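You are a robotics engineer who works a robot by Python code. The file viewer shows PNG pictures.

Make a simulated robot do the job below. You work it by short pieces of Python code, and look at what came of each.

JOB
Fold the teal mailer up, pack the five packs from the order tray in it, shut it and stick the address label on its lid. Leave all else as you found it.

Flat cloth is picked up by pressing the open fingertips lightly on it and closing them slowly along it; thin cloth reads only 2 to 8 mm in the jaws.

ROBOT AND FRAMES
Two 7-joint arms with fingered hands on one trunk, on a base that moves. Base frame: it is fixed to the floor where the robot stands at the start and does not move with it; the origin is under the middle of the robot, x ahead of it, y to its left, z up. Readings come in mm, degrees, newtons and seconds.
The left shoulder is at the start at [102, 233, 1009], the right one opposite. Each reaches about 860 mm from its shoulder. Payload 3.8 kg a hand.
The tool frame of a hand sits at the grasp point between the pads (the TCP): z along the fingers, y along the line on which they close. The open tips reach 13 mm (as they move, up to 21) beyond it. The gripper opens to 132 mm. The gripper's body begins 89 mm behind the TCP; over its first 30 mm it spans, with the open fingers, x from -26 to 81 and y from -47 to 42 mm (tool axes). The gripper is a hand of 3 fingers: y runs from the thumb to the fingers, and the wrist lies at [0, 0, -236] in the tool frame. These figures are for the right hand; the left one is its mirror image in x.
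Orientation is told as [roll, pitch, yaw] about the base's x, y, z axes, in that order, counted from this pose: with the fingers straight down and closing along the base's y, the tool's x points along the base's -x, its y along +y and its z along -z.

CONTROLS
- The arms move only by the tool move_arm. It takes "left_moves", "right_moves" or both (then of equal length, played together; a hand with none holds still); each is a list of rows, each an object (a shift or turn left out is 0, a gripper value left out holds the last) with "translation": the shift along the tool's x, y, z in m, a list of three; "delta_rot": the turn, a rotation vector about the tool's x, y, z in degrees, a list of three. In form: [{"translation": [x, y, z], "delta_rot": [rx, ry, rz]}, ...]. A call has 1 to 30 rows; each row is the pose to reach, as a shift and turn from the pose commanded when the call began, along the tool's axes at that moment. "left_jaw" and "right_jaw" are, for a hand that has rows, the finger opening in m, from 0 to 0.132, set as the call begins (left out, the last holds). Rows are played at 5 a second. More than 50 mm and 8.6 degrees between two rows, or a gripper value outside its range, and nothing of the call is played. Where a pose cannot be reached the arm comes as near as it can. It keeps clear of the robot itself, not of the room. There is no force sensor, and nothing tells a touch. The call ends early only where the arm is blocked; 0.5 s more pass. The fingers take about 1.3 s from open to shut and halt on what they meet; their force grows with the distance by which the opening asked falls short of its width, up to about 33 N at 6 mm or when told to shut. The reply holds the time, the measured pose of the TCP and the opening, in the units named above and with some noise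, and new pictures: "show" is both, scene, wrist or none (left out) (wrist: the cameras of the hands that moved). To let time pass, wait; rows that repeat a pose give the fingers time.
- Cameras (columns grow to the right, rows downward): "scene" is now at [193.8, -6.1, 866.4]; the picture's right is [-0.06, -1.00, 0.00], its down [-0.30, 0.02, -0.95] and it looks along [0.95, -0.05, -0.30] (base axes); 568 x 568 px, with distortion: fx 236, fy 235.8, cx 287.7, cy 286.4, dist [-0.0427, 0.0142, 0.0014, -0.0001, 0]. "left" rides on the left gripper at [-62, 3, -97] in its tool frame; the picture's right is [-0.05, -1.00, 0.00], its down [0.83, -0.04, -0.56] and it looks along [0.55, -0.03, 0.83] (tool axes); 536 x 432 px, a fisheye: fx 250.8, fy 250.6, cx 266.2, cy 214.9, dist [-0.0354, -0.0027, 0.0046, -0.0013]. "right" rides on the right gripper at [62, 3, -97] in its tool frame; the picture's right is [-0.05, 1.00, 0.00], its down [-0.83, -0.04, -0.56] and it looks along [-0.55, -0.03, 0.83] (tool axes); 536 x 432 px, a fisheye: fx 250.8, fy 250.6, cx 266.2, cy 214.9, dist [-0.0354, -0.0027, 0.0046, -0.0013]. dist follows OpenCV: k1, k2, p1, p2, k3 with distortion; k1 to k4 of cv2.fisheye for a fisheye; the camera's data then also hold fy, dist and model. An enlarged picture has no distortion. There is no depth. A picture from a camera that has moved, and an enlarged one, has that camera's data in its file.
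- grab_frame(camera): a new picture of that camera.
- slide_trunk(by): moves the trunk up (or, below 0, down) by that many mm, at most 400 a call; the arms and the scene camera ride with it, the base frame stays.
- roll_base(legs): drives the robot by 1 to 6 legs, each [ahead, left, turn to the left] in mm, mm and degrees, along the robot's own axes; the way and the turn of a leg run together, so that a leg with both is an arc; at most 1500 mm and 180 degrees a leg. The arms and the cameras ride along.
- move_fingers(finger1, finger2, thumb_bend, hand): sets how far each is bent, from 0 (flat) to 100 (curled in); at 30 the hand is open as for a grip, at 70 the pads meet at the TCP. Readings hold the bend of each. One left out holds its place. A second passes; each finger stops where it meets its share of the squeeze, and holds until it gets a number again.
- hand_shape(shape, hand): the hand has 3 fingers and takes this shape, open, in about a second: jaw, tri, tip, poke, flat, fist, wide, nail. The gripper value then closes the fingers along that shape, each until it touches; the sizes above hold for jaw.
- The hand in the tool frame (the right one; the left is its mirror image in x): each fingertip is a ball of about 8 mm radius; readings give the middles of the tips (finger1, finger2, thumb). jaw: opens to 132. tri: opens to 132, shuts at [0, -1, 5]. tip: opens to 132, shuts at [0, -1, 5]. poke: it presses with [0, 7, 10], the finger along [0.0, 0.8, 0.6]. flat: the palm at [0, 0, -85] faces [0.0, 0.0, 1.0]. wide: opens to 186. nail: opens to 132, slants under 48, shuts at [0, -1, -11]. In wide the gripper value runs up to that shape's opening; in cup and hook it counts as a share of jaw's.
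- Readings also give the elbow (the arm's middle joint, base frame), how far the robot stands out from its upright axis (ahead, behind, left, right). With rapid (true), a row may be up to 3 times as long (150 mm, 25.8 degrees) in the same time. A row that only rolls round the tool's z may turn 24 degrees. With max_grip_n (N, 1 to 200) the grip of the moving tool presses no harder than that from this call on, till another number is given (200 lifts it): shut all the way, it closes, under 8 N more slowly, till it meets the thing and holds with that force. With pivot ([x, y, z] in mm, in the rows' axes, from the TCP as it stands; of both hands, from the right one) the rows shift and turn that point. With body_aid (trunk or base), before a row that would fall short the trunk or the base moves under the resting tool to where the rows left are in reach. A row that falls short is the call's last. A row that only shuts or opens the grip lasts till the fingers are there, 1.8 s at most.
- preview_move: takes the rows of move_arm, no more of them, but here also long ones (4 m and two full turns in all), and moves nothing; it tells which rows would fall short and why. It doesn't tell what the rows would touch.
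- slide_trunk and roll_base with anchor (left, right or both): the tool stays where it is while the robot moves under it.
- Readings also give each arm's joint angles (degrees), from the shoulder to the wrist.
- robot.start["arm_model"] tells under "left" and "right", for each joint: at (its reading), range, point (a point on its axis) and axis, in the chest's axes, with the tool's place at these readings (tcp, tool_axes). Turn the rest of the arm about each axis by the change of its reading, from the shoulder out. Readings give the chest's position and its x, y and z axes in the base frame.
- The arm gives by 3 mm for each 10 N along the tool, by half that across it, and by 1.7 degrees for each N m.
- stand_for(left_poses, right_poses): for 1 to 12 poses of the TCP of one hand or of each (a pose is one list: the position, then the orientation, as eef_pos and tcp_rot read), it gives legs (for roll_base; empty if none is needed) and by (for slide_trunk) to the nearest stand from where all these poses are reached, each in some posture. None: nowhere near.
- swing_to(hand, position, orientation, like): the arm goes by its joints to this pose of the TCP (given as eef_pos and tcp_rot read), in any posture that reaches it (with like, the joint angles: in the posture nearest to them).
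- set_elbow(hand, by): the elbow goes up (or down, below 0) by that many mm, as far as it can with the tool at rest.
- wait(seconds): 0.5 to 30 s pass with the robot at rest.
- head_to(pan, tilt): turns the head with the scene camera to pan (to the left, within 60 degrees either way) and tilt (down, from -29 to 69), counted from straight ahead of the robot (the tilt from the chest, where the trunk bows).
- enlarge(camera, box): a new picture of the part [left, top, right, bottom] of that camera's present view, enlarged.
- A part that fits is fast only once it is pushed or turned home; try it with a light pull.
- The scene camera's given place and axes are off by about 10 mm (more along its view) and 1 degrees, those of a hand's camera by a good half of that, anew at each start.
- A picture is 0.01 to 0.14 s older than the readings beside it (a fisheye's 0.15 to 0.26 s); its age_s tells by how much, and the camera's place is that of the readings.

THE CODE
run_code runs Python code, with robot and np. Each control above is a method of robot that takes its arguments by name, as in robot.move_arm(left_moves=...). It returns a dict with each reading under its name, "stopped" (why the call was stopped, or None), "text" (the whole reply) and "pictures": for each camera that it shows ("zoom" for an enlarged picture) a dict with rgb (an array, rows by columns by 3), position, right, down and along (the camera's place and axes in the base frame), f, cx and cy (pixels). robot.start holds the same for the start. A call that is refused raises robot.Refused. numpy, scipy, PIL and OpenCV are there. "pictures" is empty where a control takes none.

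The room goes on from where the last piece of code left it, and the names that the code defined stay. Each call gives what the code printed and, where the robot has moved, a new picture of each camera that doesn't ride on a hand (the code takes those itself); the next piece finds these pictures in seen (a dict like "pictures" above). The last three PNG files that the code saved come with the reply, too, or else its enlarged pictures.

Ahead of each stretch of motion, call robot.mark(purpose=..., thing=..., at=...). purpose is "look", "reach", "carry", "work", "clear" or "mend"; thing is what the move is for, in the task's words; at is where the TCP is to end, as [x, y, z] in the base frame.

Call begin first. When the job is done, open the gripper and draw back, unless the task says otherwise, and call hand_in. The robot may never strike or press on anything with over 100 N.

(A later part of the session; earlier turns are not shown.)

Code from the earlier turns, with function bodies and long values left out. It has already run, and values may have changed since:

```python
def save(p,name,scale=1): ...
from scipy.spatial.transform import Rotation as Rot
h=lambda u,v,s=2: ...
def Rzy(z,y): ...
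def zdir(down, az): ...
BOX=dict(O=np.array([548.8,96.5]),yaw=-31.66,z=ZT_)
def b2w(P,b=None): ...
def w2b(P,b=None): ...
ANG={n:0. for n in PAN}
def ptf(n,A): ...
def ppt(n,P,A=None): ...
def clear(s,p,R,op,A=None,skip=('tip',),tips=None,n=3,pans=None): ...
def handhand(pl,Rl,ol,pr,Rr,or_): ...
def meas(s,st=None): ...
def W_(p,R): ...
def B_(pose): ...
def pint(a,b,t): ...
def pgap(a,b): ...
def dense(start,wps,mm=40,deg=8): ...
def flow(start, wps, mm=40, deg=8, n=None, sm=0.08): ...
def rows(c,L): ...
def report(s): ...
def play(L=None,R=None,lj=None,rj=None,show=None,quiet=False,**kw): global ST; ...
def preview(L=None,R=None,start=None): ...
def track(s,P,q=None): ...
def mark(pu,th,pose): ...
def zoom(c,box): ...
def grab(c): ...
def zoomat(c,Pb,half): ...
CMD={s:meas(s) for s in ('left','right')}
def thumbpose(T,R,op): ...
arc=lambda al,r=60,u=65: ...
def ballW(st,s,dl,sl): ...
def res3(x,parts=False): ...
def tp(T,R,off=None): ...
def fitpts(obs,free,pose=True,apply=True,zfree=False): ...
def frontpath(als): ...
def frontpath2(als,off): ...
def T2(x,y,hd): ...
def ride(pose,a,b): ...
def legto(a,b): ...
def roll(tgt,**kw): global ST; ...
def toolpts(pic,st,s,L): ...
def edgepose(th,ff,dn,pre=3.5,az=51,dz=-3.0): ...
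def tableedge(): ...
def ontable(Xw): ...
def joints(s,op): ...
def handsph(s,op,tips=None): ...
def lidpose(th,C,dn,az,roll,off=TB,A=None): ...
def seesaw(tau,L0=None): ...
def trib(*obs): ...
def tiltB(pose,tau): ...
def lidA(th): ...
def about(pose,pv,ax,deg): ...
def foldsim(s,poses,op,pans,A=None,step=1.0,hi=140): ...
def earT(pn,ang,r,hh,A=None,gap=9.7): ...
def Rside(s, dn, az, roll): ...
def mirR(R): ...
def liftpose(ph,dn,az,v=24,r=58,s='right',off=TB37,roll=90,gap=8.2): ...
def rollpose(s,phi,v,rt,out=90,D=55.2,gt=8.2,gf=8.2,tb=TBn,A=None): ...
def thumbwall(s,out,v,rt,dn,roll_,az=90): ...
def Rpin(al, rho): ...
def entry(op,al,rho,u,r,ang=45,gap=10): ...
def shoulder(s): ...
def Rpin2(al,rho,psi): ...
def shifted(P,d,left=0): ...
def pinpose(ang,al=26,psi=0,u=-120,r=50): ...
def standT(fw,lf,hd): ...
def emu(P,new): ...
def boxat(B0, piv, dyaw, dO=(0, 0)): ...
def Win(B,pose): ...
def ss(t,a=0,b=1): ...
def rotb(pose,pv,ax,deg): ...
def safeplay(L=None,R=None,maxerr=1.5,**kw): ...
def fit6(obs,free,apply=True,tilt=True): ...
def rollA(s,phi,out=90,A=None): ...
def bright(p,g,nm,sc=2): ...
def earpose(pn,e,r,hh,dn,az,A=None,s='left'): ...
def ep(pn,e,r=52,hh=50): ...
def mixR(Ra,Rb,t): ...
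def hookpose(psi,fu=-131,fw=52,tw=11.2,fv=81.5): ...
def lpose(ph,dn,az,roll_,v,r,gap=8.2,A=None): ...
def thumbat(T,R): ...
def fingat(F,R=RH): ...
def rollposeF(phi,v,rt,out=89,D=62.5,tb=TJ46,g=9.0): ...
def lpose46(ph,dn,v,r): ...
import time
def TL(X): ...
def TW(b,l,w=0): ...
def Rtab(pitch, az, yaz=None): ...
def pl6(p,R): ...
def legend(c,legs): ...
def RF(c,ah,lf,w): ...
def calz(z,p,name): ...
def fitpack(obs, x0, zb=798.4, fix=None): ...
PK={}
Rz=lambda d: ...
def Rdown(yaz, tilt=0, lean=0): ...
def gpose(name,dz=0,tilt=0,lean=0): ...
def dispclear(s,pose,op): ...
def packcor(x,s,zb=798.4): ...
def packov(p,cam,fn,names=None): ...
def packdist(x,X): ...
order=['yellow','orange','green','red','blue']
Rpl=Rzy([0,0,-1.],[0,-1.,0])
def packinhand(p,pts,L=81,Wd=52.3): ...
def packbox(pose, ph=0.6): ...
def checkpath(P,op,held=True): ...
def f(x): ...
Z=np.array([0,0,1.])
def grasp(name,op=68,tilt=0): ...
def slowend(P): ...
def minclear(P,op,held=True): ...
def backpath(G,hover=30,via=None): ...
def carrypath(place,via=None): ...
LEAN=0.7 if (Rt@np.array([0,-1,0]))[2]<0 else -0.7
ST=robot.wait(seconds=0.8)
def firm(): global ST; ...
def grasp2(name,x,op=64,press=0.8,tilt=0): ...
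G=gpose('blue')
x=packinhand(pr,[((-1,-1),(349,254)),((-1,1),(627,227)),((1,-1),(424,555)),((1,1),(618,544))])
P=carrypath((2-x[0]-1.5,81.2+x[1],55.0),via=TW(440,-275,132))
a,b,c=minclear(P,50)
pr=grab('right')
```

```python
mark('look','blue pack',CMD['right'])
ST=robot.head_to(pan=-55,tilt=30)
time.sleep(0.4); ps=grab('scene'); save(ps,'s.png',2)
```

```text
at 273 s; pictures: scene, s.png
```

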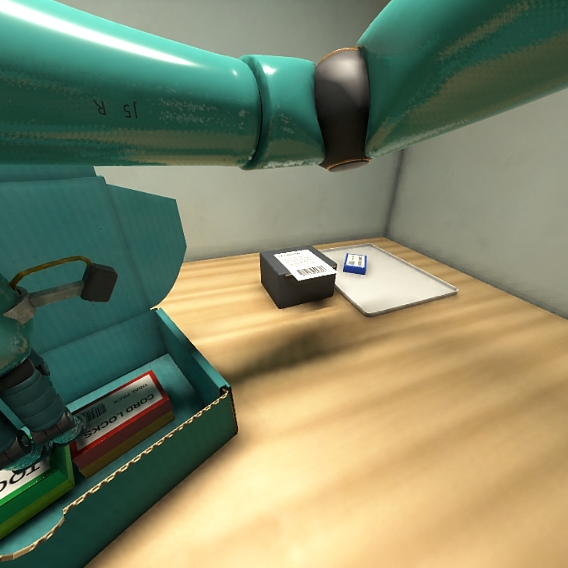

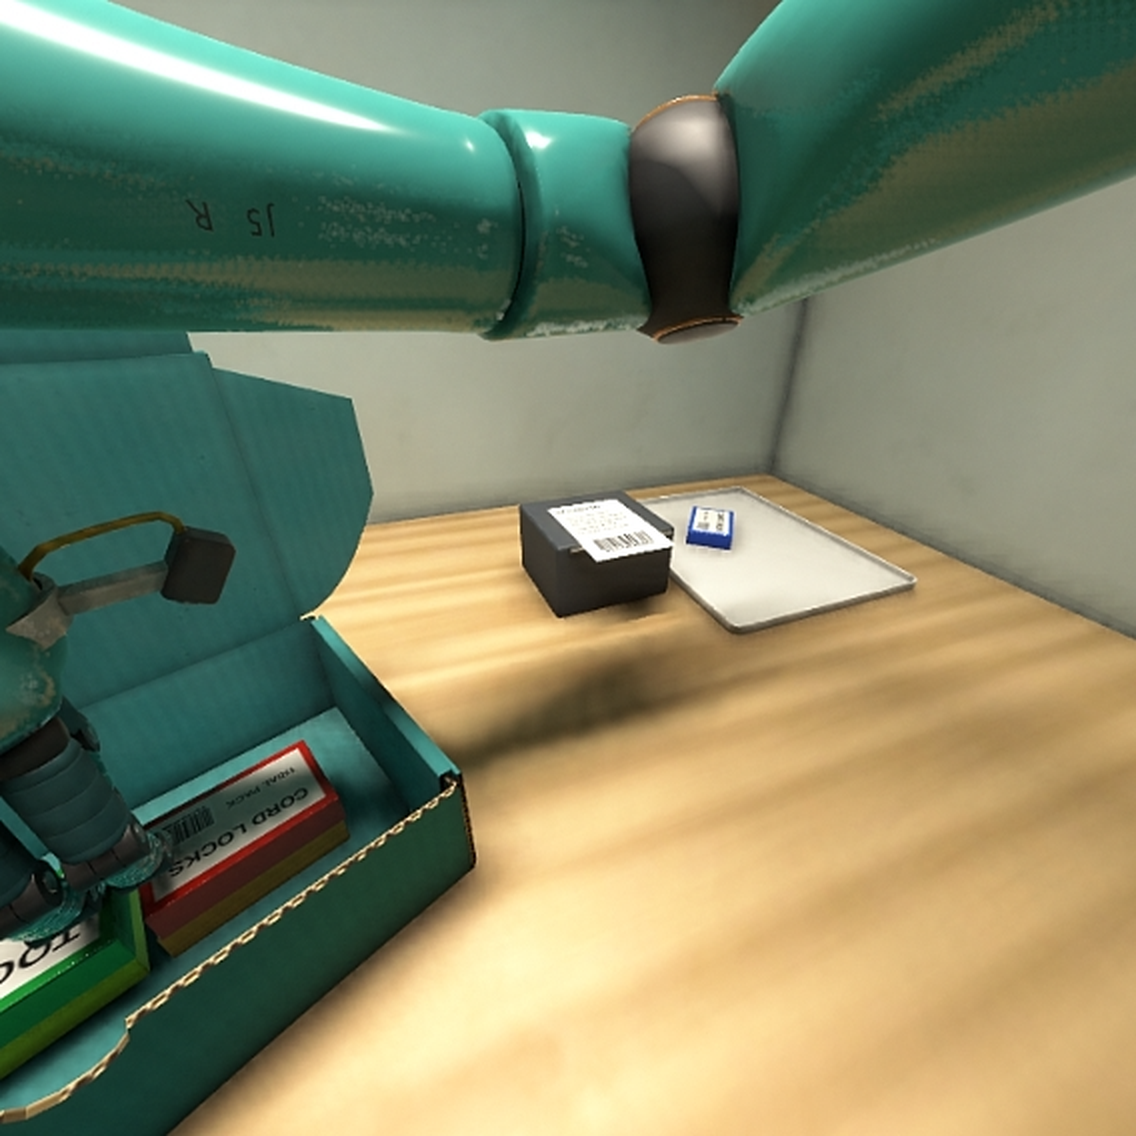

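```python
z=zoom('scene',[310,215,410,315]); save(z,'a.png',2); ZG=calz(z,ps,'scene'); ps_r=ps
zl=zoom('scene',[245,225,345,325]); save(zl,'b.png',2); ZL2=calz(zl,ps,'scene')
```

```text
at 273 s; pictures: a.png, b.png
```

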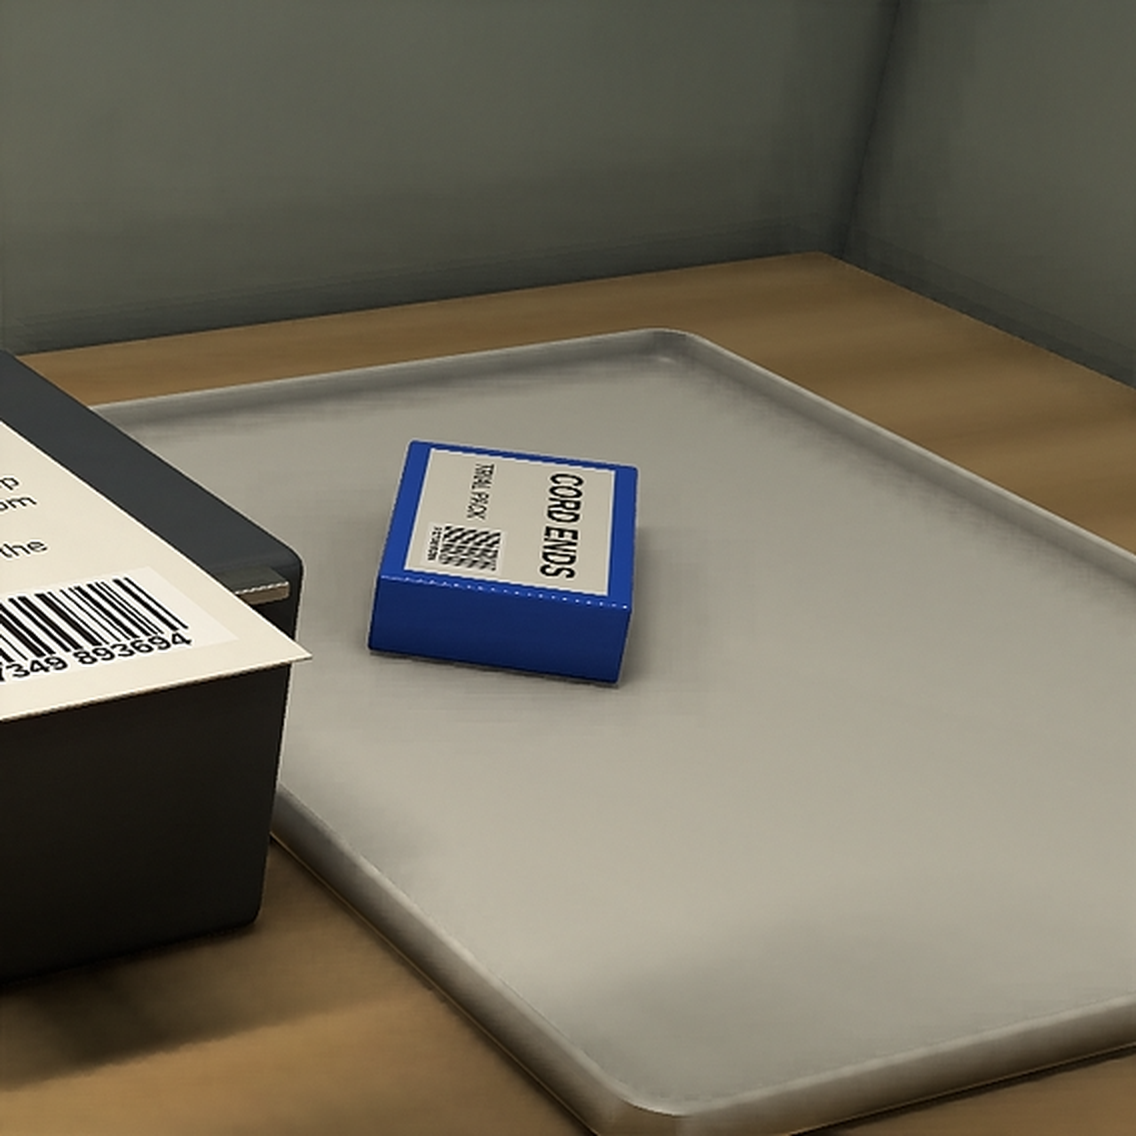

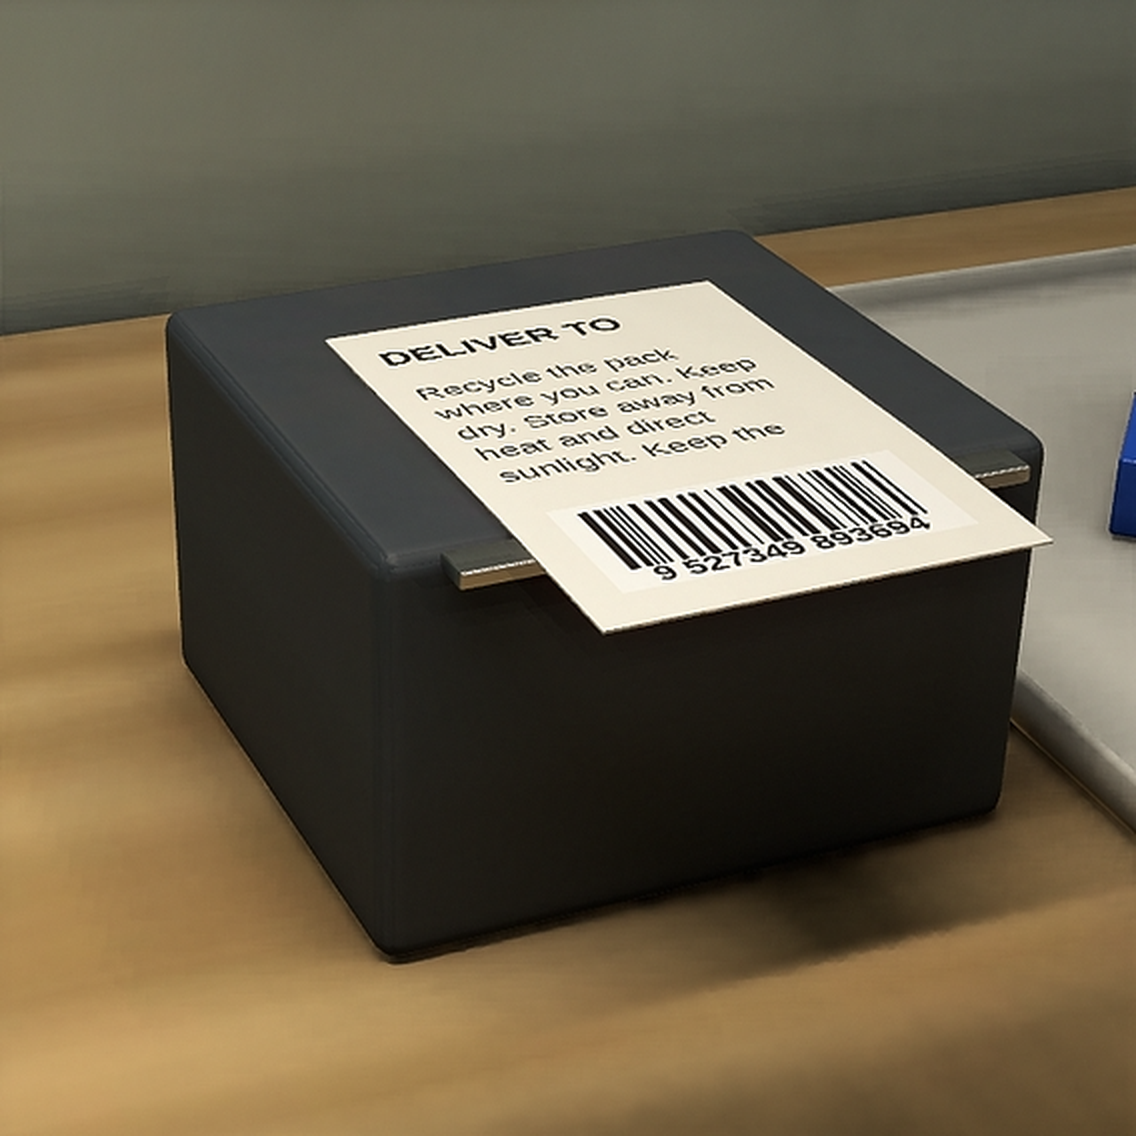

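```python
PK['blue']=fitpack([(ZG,s,np.ravel(h(*uv))) for s,uv in [((1,1,1),(410,441)),((1,-1,1),(637,467)),((-1,-1,1),(632,606)),((-1,1,1),(377,575)),((-1,1,0),(368,649)),((-1,-1,0),(618,684))]],PK['blue'],zb=798.4,fix={3:81,4:52.3,5:17.3})
G=gpose('blue'); P=backpath(G,via=TW(420,-240,120)); minclear(P,68,False); print(len(P),track('right',P),dispclear('right',G,68))
mark('mend','blue pack',G)
safeplay(R=P[:1]); safeplay(R=P[1:],rj=68)
time.sleep(0.6); pr=grab('right'); packov(pr,'right','r.png',order[4:])
```

```text
[ 755.6 -605.9  -58.5   80.4   52.4   17.7] table [ 482.6 -305.6] yaw rel -38.1 res 0.5
hand-mailer (27.3, 'lid', 'thm') hand-dispenser (28.2, 'thtip') pack None
16 (array([ 67.,  86., -82.,  71., -75.,  65., -31.]), np.float64(0.0), np.float64(21.8)) (76.2, 'thm')
  right tcp [18.4 82.4 93.2] off [ 0.4  2.6 -0. ] rot off [ 0.1 -0.1 -0.1] grip 0.0 q [78, 33, -66, 104, -104, 95, 85] tips [[30.3, 79.8, 89.6], [6.5, 79.7, 89.2], [19.0, 84.6, 91.0]]
  right tcp [573.7 134.2  47.6] off [ 0.7  1.6 -0.9] rot off [-0.1 -0.  -0.2] grip 67.6 q [51, 83, -56, 70, -86, 74, -29] tips [[603.5, 104.0, 42.0], [582.6, 91.8, 42.0], [553.5, 172.1, 43.5]]
at 277 s; pictures: scene, r.png
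```

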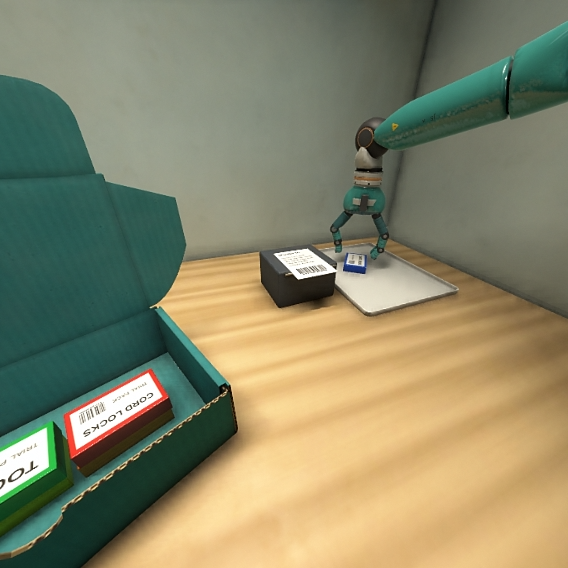

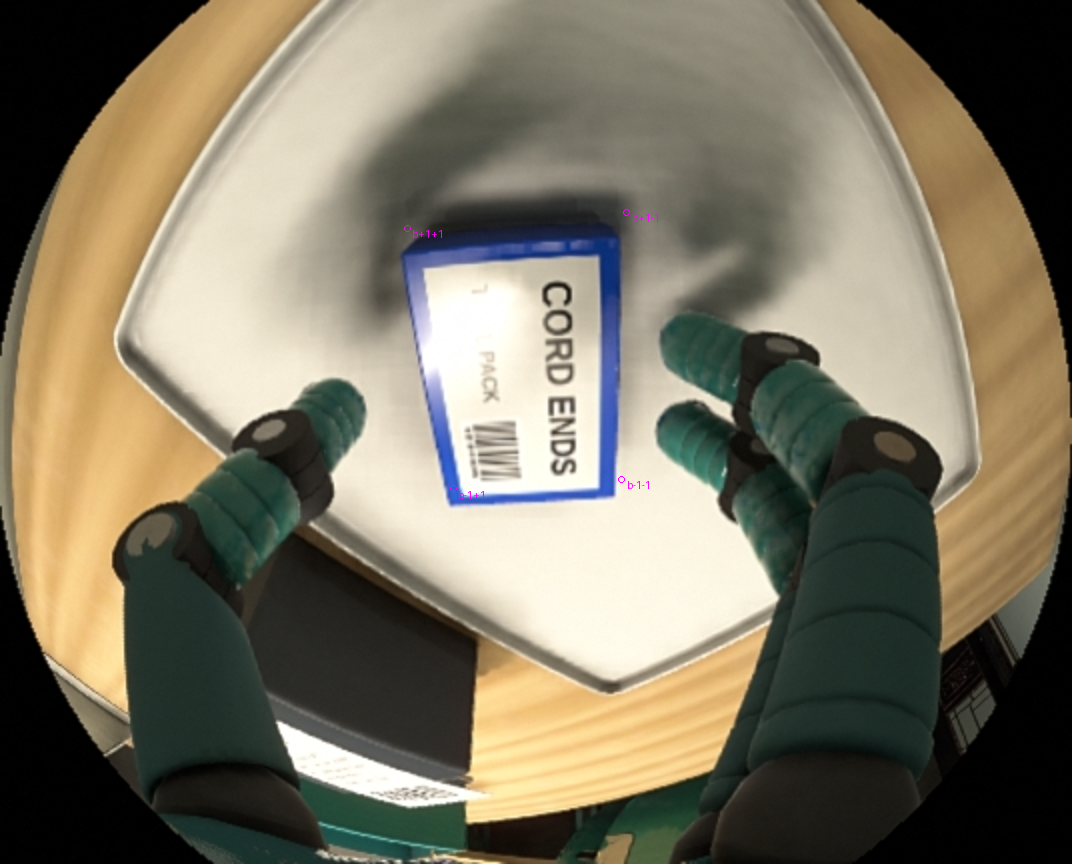

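```python
x=packinhand(pr,[((-1,-1),(402,256)),((-1,1),(620,237)),((1,-1),(450,505)),((1,1),(615,496))])
S0=CMD['right']; M=meas('right'); top=M[0]+M[1]@x[:3]
yv=M[1]@Rot.from_rotvec(np.radians(x[3:])).as_matrix()[:,1]
Rg=Rzy([0,0,-1.],yv)@Rot.from_euler('x',LEAN,degrees=True).as_matrix(); off=M[0]-S0[0]
G=(top-np.array([off[0],off[1],0])*0.9-1.0*Z,Rg)
safeplay(R=[(np.r_[G[0][:2]*0.9+S0[0][:2]*0.1,G[0][2]+19],mixR(S0[1],G[1],0.9)),(G[0]+6*Z,Rg),G],rj=63)
dz=ST['right_eef_pos'][2]-top[2]; print(dz); assert dz<3
play(R=[CMD['right']],rj=0,max_grip_n=12); firm()
time.sleep(0.3); pr=grab('right'); save(pr,'r.png',2)
z=zoom('scene',[320,225,390,295]); bright(z,1.3,'a.png')
```

```text
top centre in tool [-7.8 -0.8 26.9  0.5  1.1 -0.3] res px 0.6 top z 817.1
  right tcp [567.1 130.2  20.7] off [1.2 0.4 1. ] rot off [ 0.2 -0.1 -0.3] grip 61.1 q [49, 82, -57, 71, -87, 71, -28] tips [[595.8, 101.0, 15.9], [574.3, 90.5, 16.4], [549.0, 164.5, 15.8]]
0.0359051575948115
  right tcp [565.  132.   21.4] off [-0.9  2.2  1.7] rot off [ 0.3 -0.2 -0.2] grip 51.5 q [49, 82, -57, 71, -87, 71, -28] tips [[591.0, 108.2, 17.1], [569.7, 97.3, 16.9], [549.1, 162.7, 16.6]]
  right tcp [565.2 131.9  21.5] off [-0.7  2.1  1.8] rot off [ 0.3 -0.2 -0.2] grip 47.6 q [49, 82, -57, 71, -87, 71, -28] tips [[591.5, 109.3, 17.1], [569.7, 98.0, 16.3], [549.5, 160.8, 17.1]]
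[[12.6, 32.3, 4.7], [-12.0, 32.0, 5.4], [-0.3, -32.9, 4.1]]
at 279 s; pictures: scene, r.png, a.png
```

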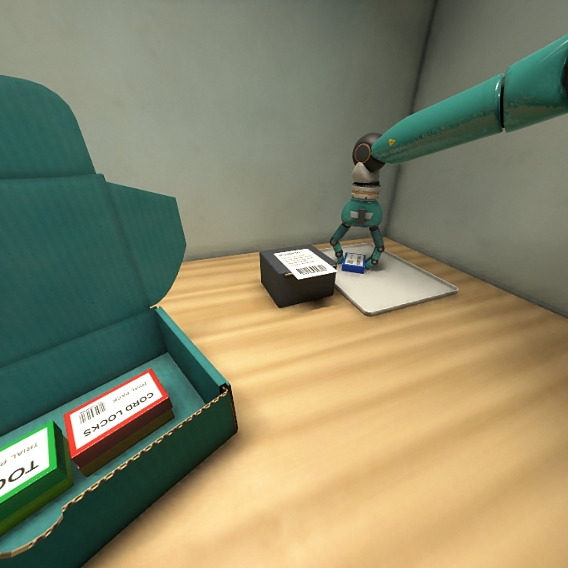

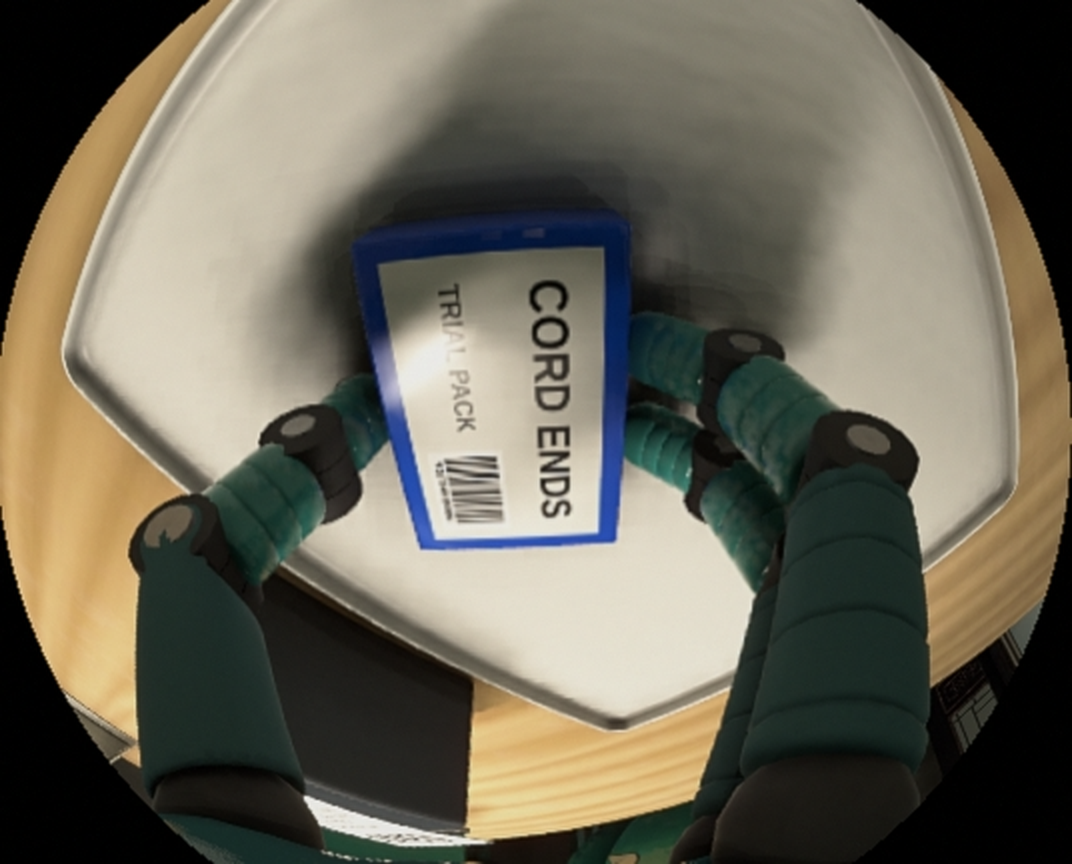

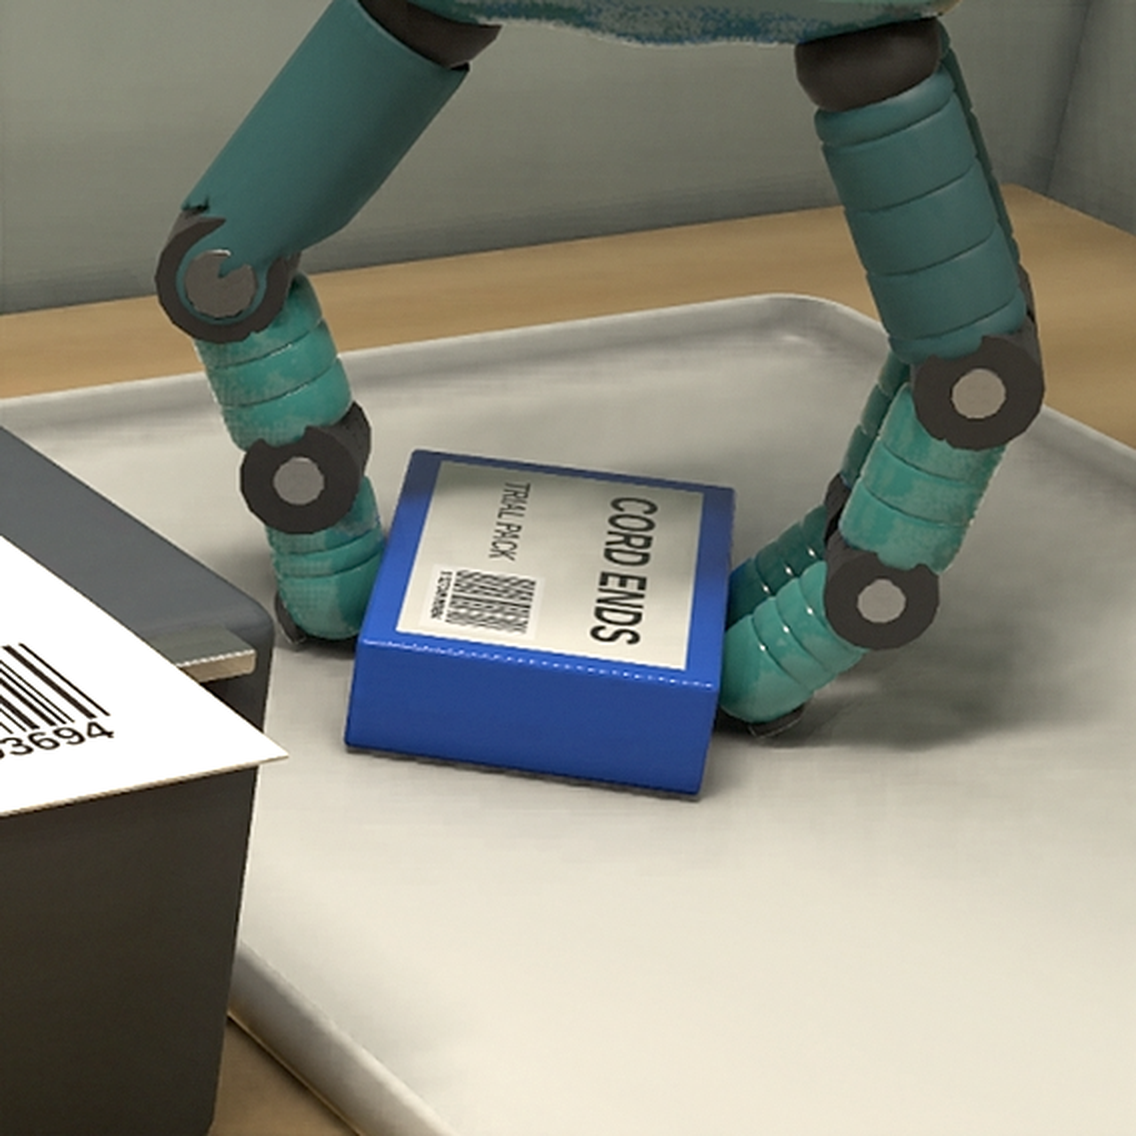

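```python
x0=packinhand(pr,[((-1,-1),(352,244)),((-1,1),(631,223)),((1,-1),(421,550)),((1,1),(616,542))])
S0=CMD['right']; mark('carry','blue pack',W_(np.array([2,81,55.]),Rpl))
safeplay(R=[(S0[0]+d*Z,S0[1]) for d in (4,11,20,29,36)])
time.sleep(0.5); pr=grab('right'); save(pr,'r.png',2); print(ST['right_fingertips'])
z=zoom('scene',[320,215,390,285]); bright(z,1.3,'a.png')
```

```text
top centre in tool [ 1.7 -2.3 -0.5  0.7 -0.5  0.8] res px 0.1 top z 818.4
  right tcp [568.1 130.2  55.3] off [ 2.2  0.5 -0.4] rot off [ 0.2 -0.1 -0.2] grip 46.7 q [51, 85, -56, 74, -86, 74, -27] tips [[592.8, 108.2, 51.0], [572.0, 96.7, 50.8], [552.4, 159.1, 50.9]]
[[11.4, 31.0, 4.7], [-12.3, 31.4, 4.8], [-0.3, -32.9, 4.1]]
at 281 s; pictures: scene, r.png, a.png
```

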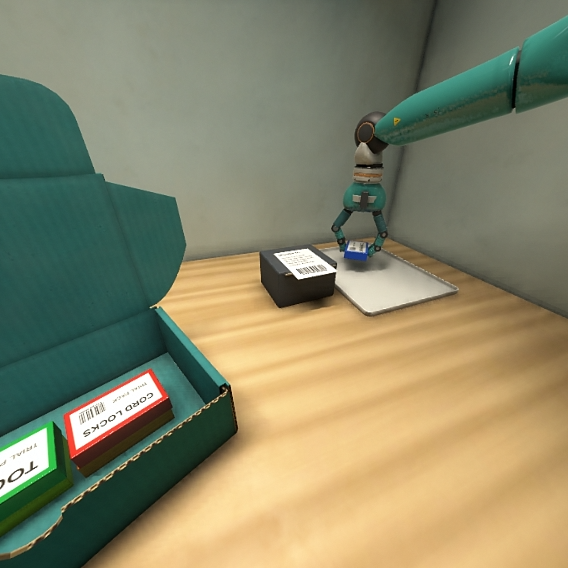

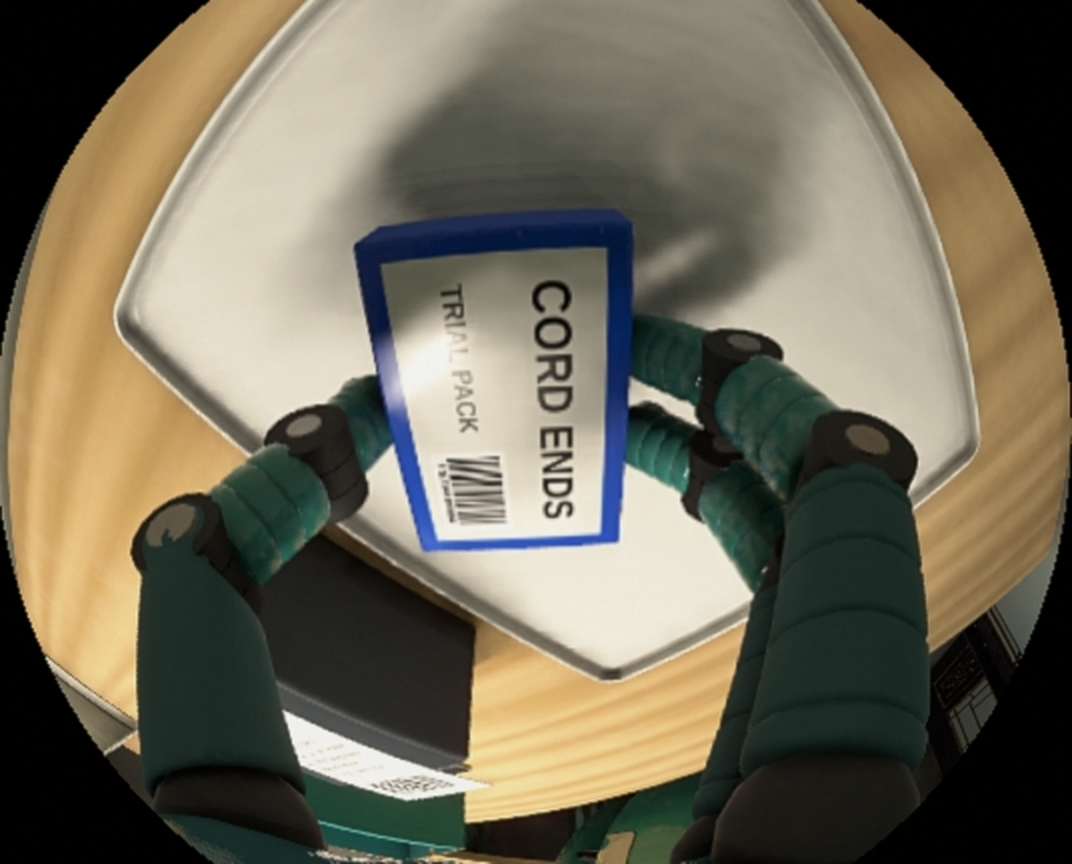

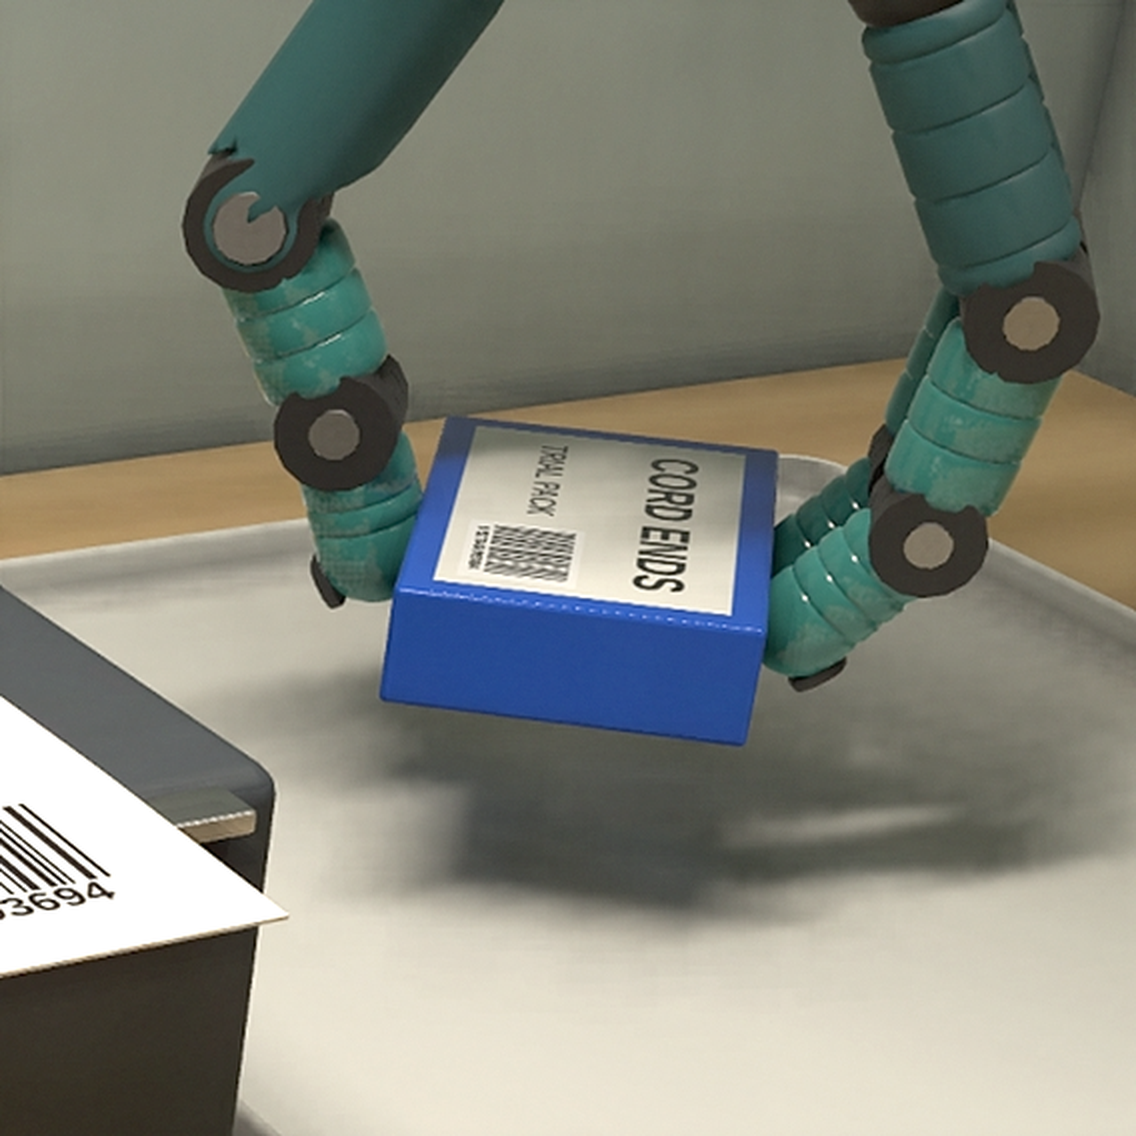

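```python
x=packinhand(pr,[((-1,-1),(355,246)),((-1,1),(634,223)),((1,-1),(423,551)),((1,1),(619,542))])
S0=CMD['right']; T=W_(np.array([2-x[0]-1.3,80.8+x[1],55.0]),Rpl); tb=B_(T)[0]
wps=[(TW(345,-300,56),mixR(S0[1],T[1],0.15)),(TW(262,-215,60),mixR(S0[1],T[1],0.4)),(TW(248,-90,85),mixR(S0[1],T[1],0.7)),(b2w(np.array([190,62,122.])),mixR(S0[1],T[1],0.95)),(b2w(np.array([100,72,124.])),T[1]),(b2w(tb+np.array([18,0,55.])),T[1]),(T[0]+28*Z,T[1]),(T[0]+7*Z,T[1])]
P=flow(S0,wps,31,8)+[T]; P=[pint(S0,P[0],0.4)]+slowend(P); a,b,c=minclear(P,50); print(len(P),track('right',P),max(track('right',P[:i])[0][3] for i in range(5,len(P),2))); assert c[1][0]>12 and c[0]>20 and b[0]>15
preview(None,P)
```

```text
top centre in tool [-1.6 -4.2  0.   0.9 -0.4  0.6] res px 0.4 top z 851.6
hand-mailer (27.0, 'front', 'f1m') hand-dispenser (24.7, 'thm') pack (41, (26, 'topR'))
26 (array([ 95.,  33., -91., 102., -94.,  72.,  90.]), np.float64(0.0), np.float64(9.4)) 134.0
every row is in reach
right fingertips at the last pose, as now bent (base frame): [[639.0, -54.0, 847.0], [638.0, -30.0, 847.0], [702.0, -38.0, 847.0]]
at 281 s; pictures: scene
```

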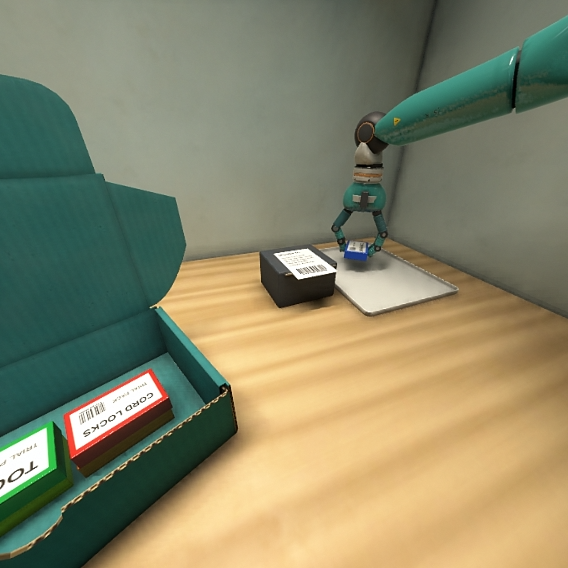

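```python
mark('carry','blue pack',T)
safeplay(R=P)
time.sleep(0.3); pr=grab('right'); save(pr,'r.png',2)
```

```text
right tcp [ 3.2 79.1 56.5] off [0.8 2.5 1.5] rot off [-0.1  0.1 -0.2] grip 46.6 q [75, 29, -67, 101, -109, 94, 85] tips [[14.4, 48.1, 51.8], [-9.3, 47.8, 51.8], [3.0, 112.0, 52.3]]
at 286 s; pictures: scene, r.png
```

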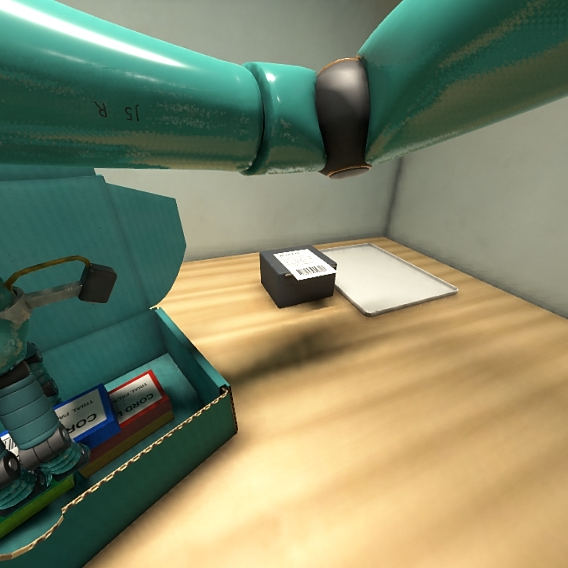

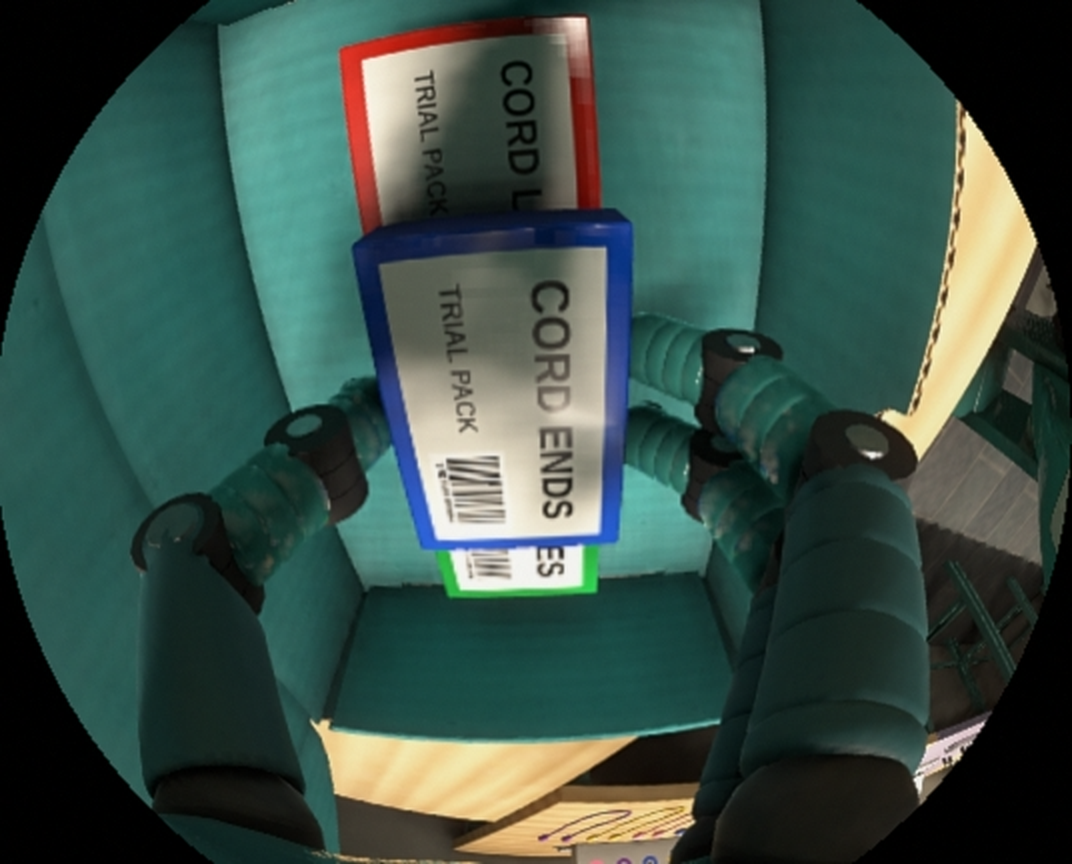

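```python
def mirP(pose):
    Mx=np.diag([-1.,1,1]); return (Mx@pose[0],Mx@pose[1]@Mx)
def frame_(pn,P,A):
    P=np.array(P,float); o=ppt(pn,P,A); return o,ppt(pn,P+[1,0,0],A)-o,ppt(pn,P+[0,1,0],A)-o,ppt(pn,P+[0,0,1],A)-o
def tuckpose(tau,lead=0,back=0,u=92,r=40,beta=70,A=None):
    A=dict(ANG if A is None else A); A['tuck']=tau
    o,eu,er,ei=frame_('tuck',(u,399+r,1.5),A)
    a=np.cos(np.radians(beta))*er+np.sin(np.radians(beta))*eu
    pose=(o+a*(4.5+back),Rzy(-a,-ei))
    return rotb(pose,o,eu,lead),A
def flappose(phi,lid=None,lead=0,back=0,d=45,s=108,pit=40,A=None,tuck=None,bk=None):
    A=dict(ANG if A is None else A); A['flR']=phi; A['flL']=phi
    if lid is not None: A['lid']=lid
    if tuck is not None: A['tuck']=tuck
    if bk is not None: A['back']=bk
    o,ed,es,ei=frame_('flR',(115.5+d,239.5+s,1.5),A)
    a=np.cos(np.radians(pit))*ed+np.sin(np.radians(pit))*es
    pose=(o+a*(4.5+back),Rzy(-a,-ei))
    return rotb(pose,o,-es,lead),A
print('check lead signs',tuckpose(0,10)[0][1][:,1].round(2),tuckpose(10,0)[0][1][:,1].round(2),flappose(0,lead=10)[0][1][:,1].round(2),flappose(10)[0][1][:,1].round(2))
seqT=[(tuckpose(0,0,45),36)]+[(tuckpose(t,5 if t else 0),3) for t in (0,30,60,90,112)]+[(tuckpose(112,5,0),24),(tuckpose(100,5,40),24)]
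seqF=[(flappose(0,back=45,tuck=62),36)]+[(flappose(p,lead=l,tuck=62),3) for p,l in ((0,0),(0,12),(30,12),(60,5),(93,-10))]+[(flappose(93,lid=l,lead=-10,tuck=62,bk=90),3) for l in (15,30,48)]
for (pose,A),op in seqT+seqF:
    p,R=pose
    print(p.round(),'wrist',(p-236*R[:,2]).round(),clear('right',p,R,op,A,n=3),handhand(*mirP(pose),op,p,R,op))
```

```text
check lead signs [0.   1.   0.09] [-0.    1.    0.09] [ 0.17  0.98 -0.09] [ 0.17  0.98 -0.09]
[139. 184. 294.] wrist [360. 192. 374.] [(36.5, 'tuck', 'thd'), (54.8, 'lid', 'f2d'), (59.7, 'flR', 'f2d')] (241.1, 'f1tip', 'f1tip')
[ 96. 183. 278.] wrist [318. 190. 359.] [(5.4, 'tuck', 'f2d'), (25.8, 'lid', 'f2d'), (34.4, 'flR', 'f2d')] (156.6, 'f1tip', 'f1tip')
[ 96. 162. 274.] wrist [318. 121. 344.] [(4.2, 'tuck', 'f1d'), (27.9, 'lid', 'f2d'), (37.0, 'flR', 'f2d')] (156.6, 'f1tip', 'f1tip')
[ 96. 145. 261.] wrist [318.  75. 301.] [(4.2, 'tuck', 'f1d'), (27.2, 'lid', 'f2d'), (35.4, 'flR', 'f2d')] (156.6, 'f1tip', 'f1tip')
[ 96. 138. 240.] wrist [318.  57. 241.] [(4.2, 'tuck', 'f1d'), (26.7, 'lid', 'f2d'), (32.4, 'flR', 'f2d')] (156.6, 'f1tip', 'f1tip')
[ 96. 140. 225.] wrist [318.  65. 195.] [(4.2, 'tuck', 'f1d'), (21.7, 'flR', 'thm'), (21.7, 'lid', 'thm')] (156.6, 'f1tip', 'f1tip')
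[ 96. 140. 225.] wrist [318.  65. 195.] [(13.8, 'tuck', 'f1d'), (17.9, 'lid', 'thd'), (18.5, 'flR', 'thm')] (156.6, 'f1tip', 'f1tip')
[134. 125. 231.] wrist [356.  45. 217.] [(28.3, 'tuck', 'f1d'), (38.6, 'flR', 'thd'), (43.5, 'lid', 'thd')] (231.7, 'f1tip', 'f1tip')
[198. 178. 217.] wrist [379. 191. 368.] [(29.6, 'flR', 'thd'), (75.0, 'lid', 'f1d'), (80.6, 'tuck', 'f1d')] (355.8, 'f1tip', 'f1tip')
[164. 175. 188.] wrist [345. 189. 340.] [(5.4, 'flR', 'f2d'), (37.0, 'lid', 'f1d'), (53.9, 'tuck', 'f1d')] (286.9, 'f1tip', 'f1tip')
[164. 174. 188.] wrist [341. 150. 343.] [(2.2, 'flR', 'f2d'), (40.1, 'lid', 'f1d'), (56.5, 'tuck', 'f1d')] (291.4, 'f1tip', 'f1tip')
[157. 150. 191.] wrist [291.  43. 352.] [(2.2, 'flR', 'f2d'), (40.3, 'lid', 'f1d'), (56.3, 'tuck', 'f1d')] (277.5, 'thtip', 'thtip')
[139. 133. 192.] wrist [216. -17. 358.] [(4.2, 'flR', 'f2d'), (37.8, 'lid', 'f1d'), (49.3, 'tuck', 'thp')] (218.5, 'thm', 'thm')
[114. 127. 193.] wrist [136. -38. 360.] [(4.1, 'flR', 'thd'), (33.3, 'lid', 'f1d'), (36.5, 'tuck', 'cam')] (141.8, 'thm', 'thm')
[114.  88. 173.] wrist [ 136. -125.  273.] [(4.1, 'flR', 'thd'), (33.3, 'lid', 'f1d'), (36.5, 'tuck', 'cam')] (141.8, 'thm', 'thm')
[114.  66. 150.] wrist [ 136. -166.  192.] [(4.1, 'flR', 'thd'), (33.3, 'lid', 'f1d'), (36.5, 'tuck', 'cam')] (141.8, 'thm', 'thm')
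[114.  48. 116.] wrist [ 136. -185.   84.] [(4.1, 'flR', 'thd'), (18.1, 'front', 'thp'), (18.4, 'topR', 'f2d')] (141.8, 'thm', 'thm')
at 286 s; pictures: none, as the robot has not moved
```

```python
cur=np.array(ST['robot x, y, heading'])
print('robot in box frame',w2b(np.r_[cur[:2],796.4]).round(),cur[2]-BOX['yaw'])
Rmid=Rzy(zdir(70,20),[1,0.,0])
startR=[(np.array([5,78,115.]),Rpl),(np.array([120,70,190.]),Rmid),(np.array([170,120,290.]),mixR(Rmid,seqT[0][0][0][1],0.6))]
startL=[(np.array([-230,120,270.]),mixR(B_(CMD['left'])[1],mirP(seqT[0][0][0])[1],0.6))]
def stand(back,left=0,dh=0):
    p=b2w(np.array([-left,w2b(np.r_[cur[:2],796.4])[1]-back,0.])); return np.array([p[0],p[1],BOX['yaw']+dh])
for back in (0,50,80,110):
    new=stand(back); print('== back',back)
    for s in ('right','left'):
        seq=[x[0][0] for x in seqT]+[(np.array([200,150,235.]),mixR(seqT[-1][0][0][1],seqF[0][0][0][1],0.6))]+[x[0][0] for x in seqF]
        if s=='left': seq=[mirP(x) for x in seq]
        pre=startR if s=='right' else startL
        q=None; last=CMD[s]; out=[]
        for k,X in enumerate(pre+seq):
            Xw=emu([W_(*X)],new)[0]; P=dense(last,[Xw],30,8); q,e,m=track(s,P,q); last=Xw
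            if k-len(pre) in (0,1,5,9,10,14,17): out.append((k-len(pre),np.round(q).astype(int).tolist(),round(float(e),1),round(float(m))))
        print(s); [print('   ',o) for o in out]
print([ (j['range']) for j in robot.start['arm_model']['right']['joints']] if 'joints' in robot.start['arm_model']['right'] else robot.start['arm_model']['right'].keys())
```

```text
robot in box frame [   3. -311.    0.] 0.762936668792439
== back 0
right
    (0, [57, 61, -32, 87, -44, 71, -151], 0.0, 21)
    (1, [54, 51, -24, 89, -56, 71, -143], 0.0, 26)
    (5, [22, 2, 19, 109, -88, 82, -172], 267.0, 0)
    (9, [52, 55, -18, 85, -70, 91, -145], 0.0, 5)
    (10, [51, 53, -23, 88, -71, 85, -144], 0.0, 27)
    (14, [71, 55, -61, 141, -143, 95, -4], 0.0, 3)
    (17, [108, -23, -147, 125, -122, 115, 120], 136.3, 0)
left
    (0, [52, 52, -16, 87, -57, 79, -143], 0.0, 29)
    (1, [51, 45, -16, 90, -64, 77, -140], 0.0, 31)
    (5, [22, 2, 19, 109, -88, 82, -172], 266.8, 0)
    (9, [51, 55, -18, 85, -70, 91, -145], 0.0, 5)
    (10, [51, 53, -23, 88, -71, 85, -144], 0.0, 27)
    (14, [71, 56, -60, 141, -143, 95, -4], 0.0, 3)
    (17, [108, -23, -147, 125, -122, 115, 120], 137.3, 0)
== back 50
right
    (0, [64, 53, -31, 71, -49, 79, -153], 0.0, 19)
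    (1, [61, 45, -24, 74, -59, 78, -148], 0.0, 22)
    (5, [29, 4, 20, 98, -88, 81, -172], 277.4, 0)
    (9, [61, 50, -23, 70, -72, 93, -152], 0.0, 0)
    (10, [59, 49, -27, 73, -72, 87, -151], 0.0, 21)
    (14, [72, 55, -59, 131, -142, 88, -10], 0.0, 13)
    (17, [111, -23, -147, 123, -132, 115, 114], 160.9, 0)
left
    (0, [60, 47, -19, 71, -58, 84, -149], 0.0, 23)
    (1, [59, 42, -18, 74, -65, 82, -146], 0.0, 25)
    (5, [29, 4, 20, 98, -88, 81, -172], 277.2, 0)
    (9, [60, 51, -23, 70, -72, 93, -152], 0.0, 0)
    (10, [59, 49, -27, 73, -72, 87, -151], 0.0, 21)
    (14, [71, 56, -59, 131, -142, 88, -10], 0.0, 13)
    (17, [111, -23, -147, 123, -132, 115, 114], 161.9, 0)
== back 80
right
    (0, [69, 48, -31, 60, -51, 83, -156], 0.0, 16)
    (1, [66, 41, -24, 63, -61, 82, -152], 0.0, 18)
    (5, [34, 5, 20, 91, -88, 80, -172], 285.4, 0)
    (9, [67, 47, -25, 58, -73, 95, -157], 9.0, 0)
    (10, [65, 45, -29, 61, -73, 89, -156], 0.0, 16)
    (14, [73, 55, -60, 125, -141, 84, -13], 0.0, 19)
    (17, [108, -12, -147, 120, -147, 115, 101], 155.4, 0)
left
    (0, [66, 44, -21, 60, -59, 87, -154], 0.0, 18)
    (1, [64, 39, -19, 63, -65, 84, -151], 0.0, 20)
    (5, [34, 5, 20, 91, -88, 81, -172], 285.2, 0)
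    (9, [66, 47, -25, 58, -73, 95, -157], 9.0, 0)
    (10, [65, 46, -29, 62, -73, 89, -156], 0.0, 16)
    (14, [73, 55, -60, 125, -141, 84, -13], 0.0, 19)
    (17, [108, -12, -147, 120, -147, 115, 102], 157.1, 0)
== back 110
right
    (0, [75, 43, -31, 45, -53, 89, -162], 0.0, 10)
    (1, [72, 37, -25, 49, -62, 86, -158], 0.0, 12)
    (5, [39, 6, 21, 83, -88, 80, -172], 294.9, 0)
    (9, [74, 43, -27, 42, -76, 98, -165], 21.1, 0)
    (10, [71, 41, -30, 47, -74, 92, -162], 0.0, 9)
    (14, [75, 54, -61, 118, -140, 80, -16], 0.0, 24)
    (17, [104, 2, -147, 115, -164, 115, 85], 101.0, 0)
left
    (0, [73, 41, -24, 45, -60, 91, -160], 0.0, 12)
    (1, [71, 36, -21, 50, -65, 87, -157], 0.0, 14)
    (5, [39, 6, 21, 83, -88, 80, -172], 294.6, 0)
    (9, [74, 43, -27, 43, -76, 98, -164], 21.0, 0)
    (10, [71, 41, -30, 48, -74, 92, -162], 0.0, 9)
    (14, [74, 54, -60, 119, -140, 80, -16], 0.0, 24)
    (17, [104, 2, -147, 115, -164, 115, 85], 102.7, 0)
dict_keys(['at', 'range', 'point', 'axis', 'slides', 'tcp', 'tool_axes'])
at 286 s; pictures: none, as the robot has not moved
```

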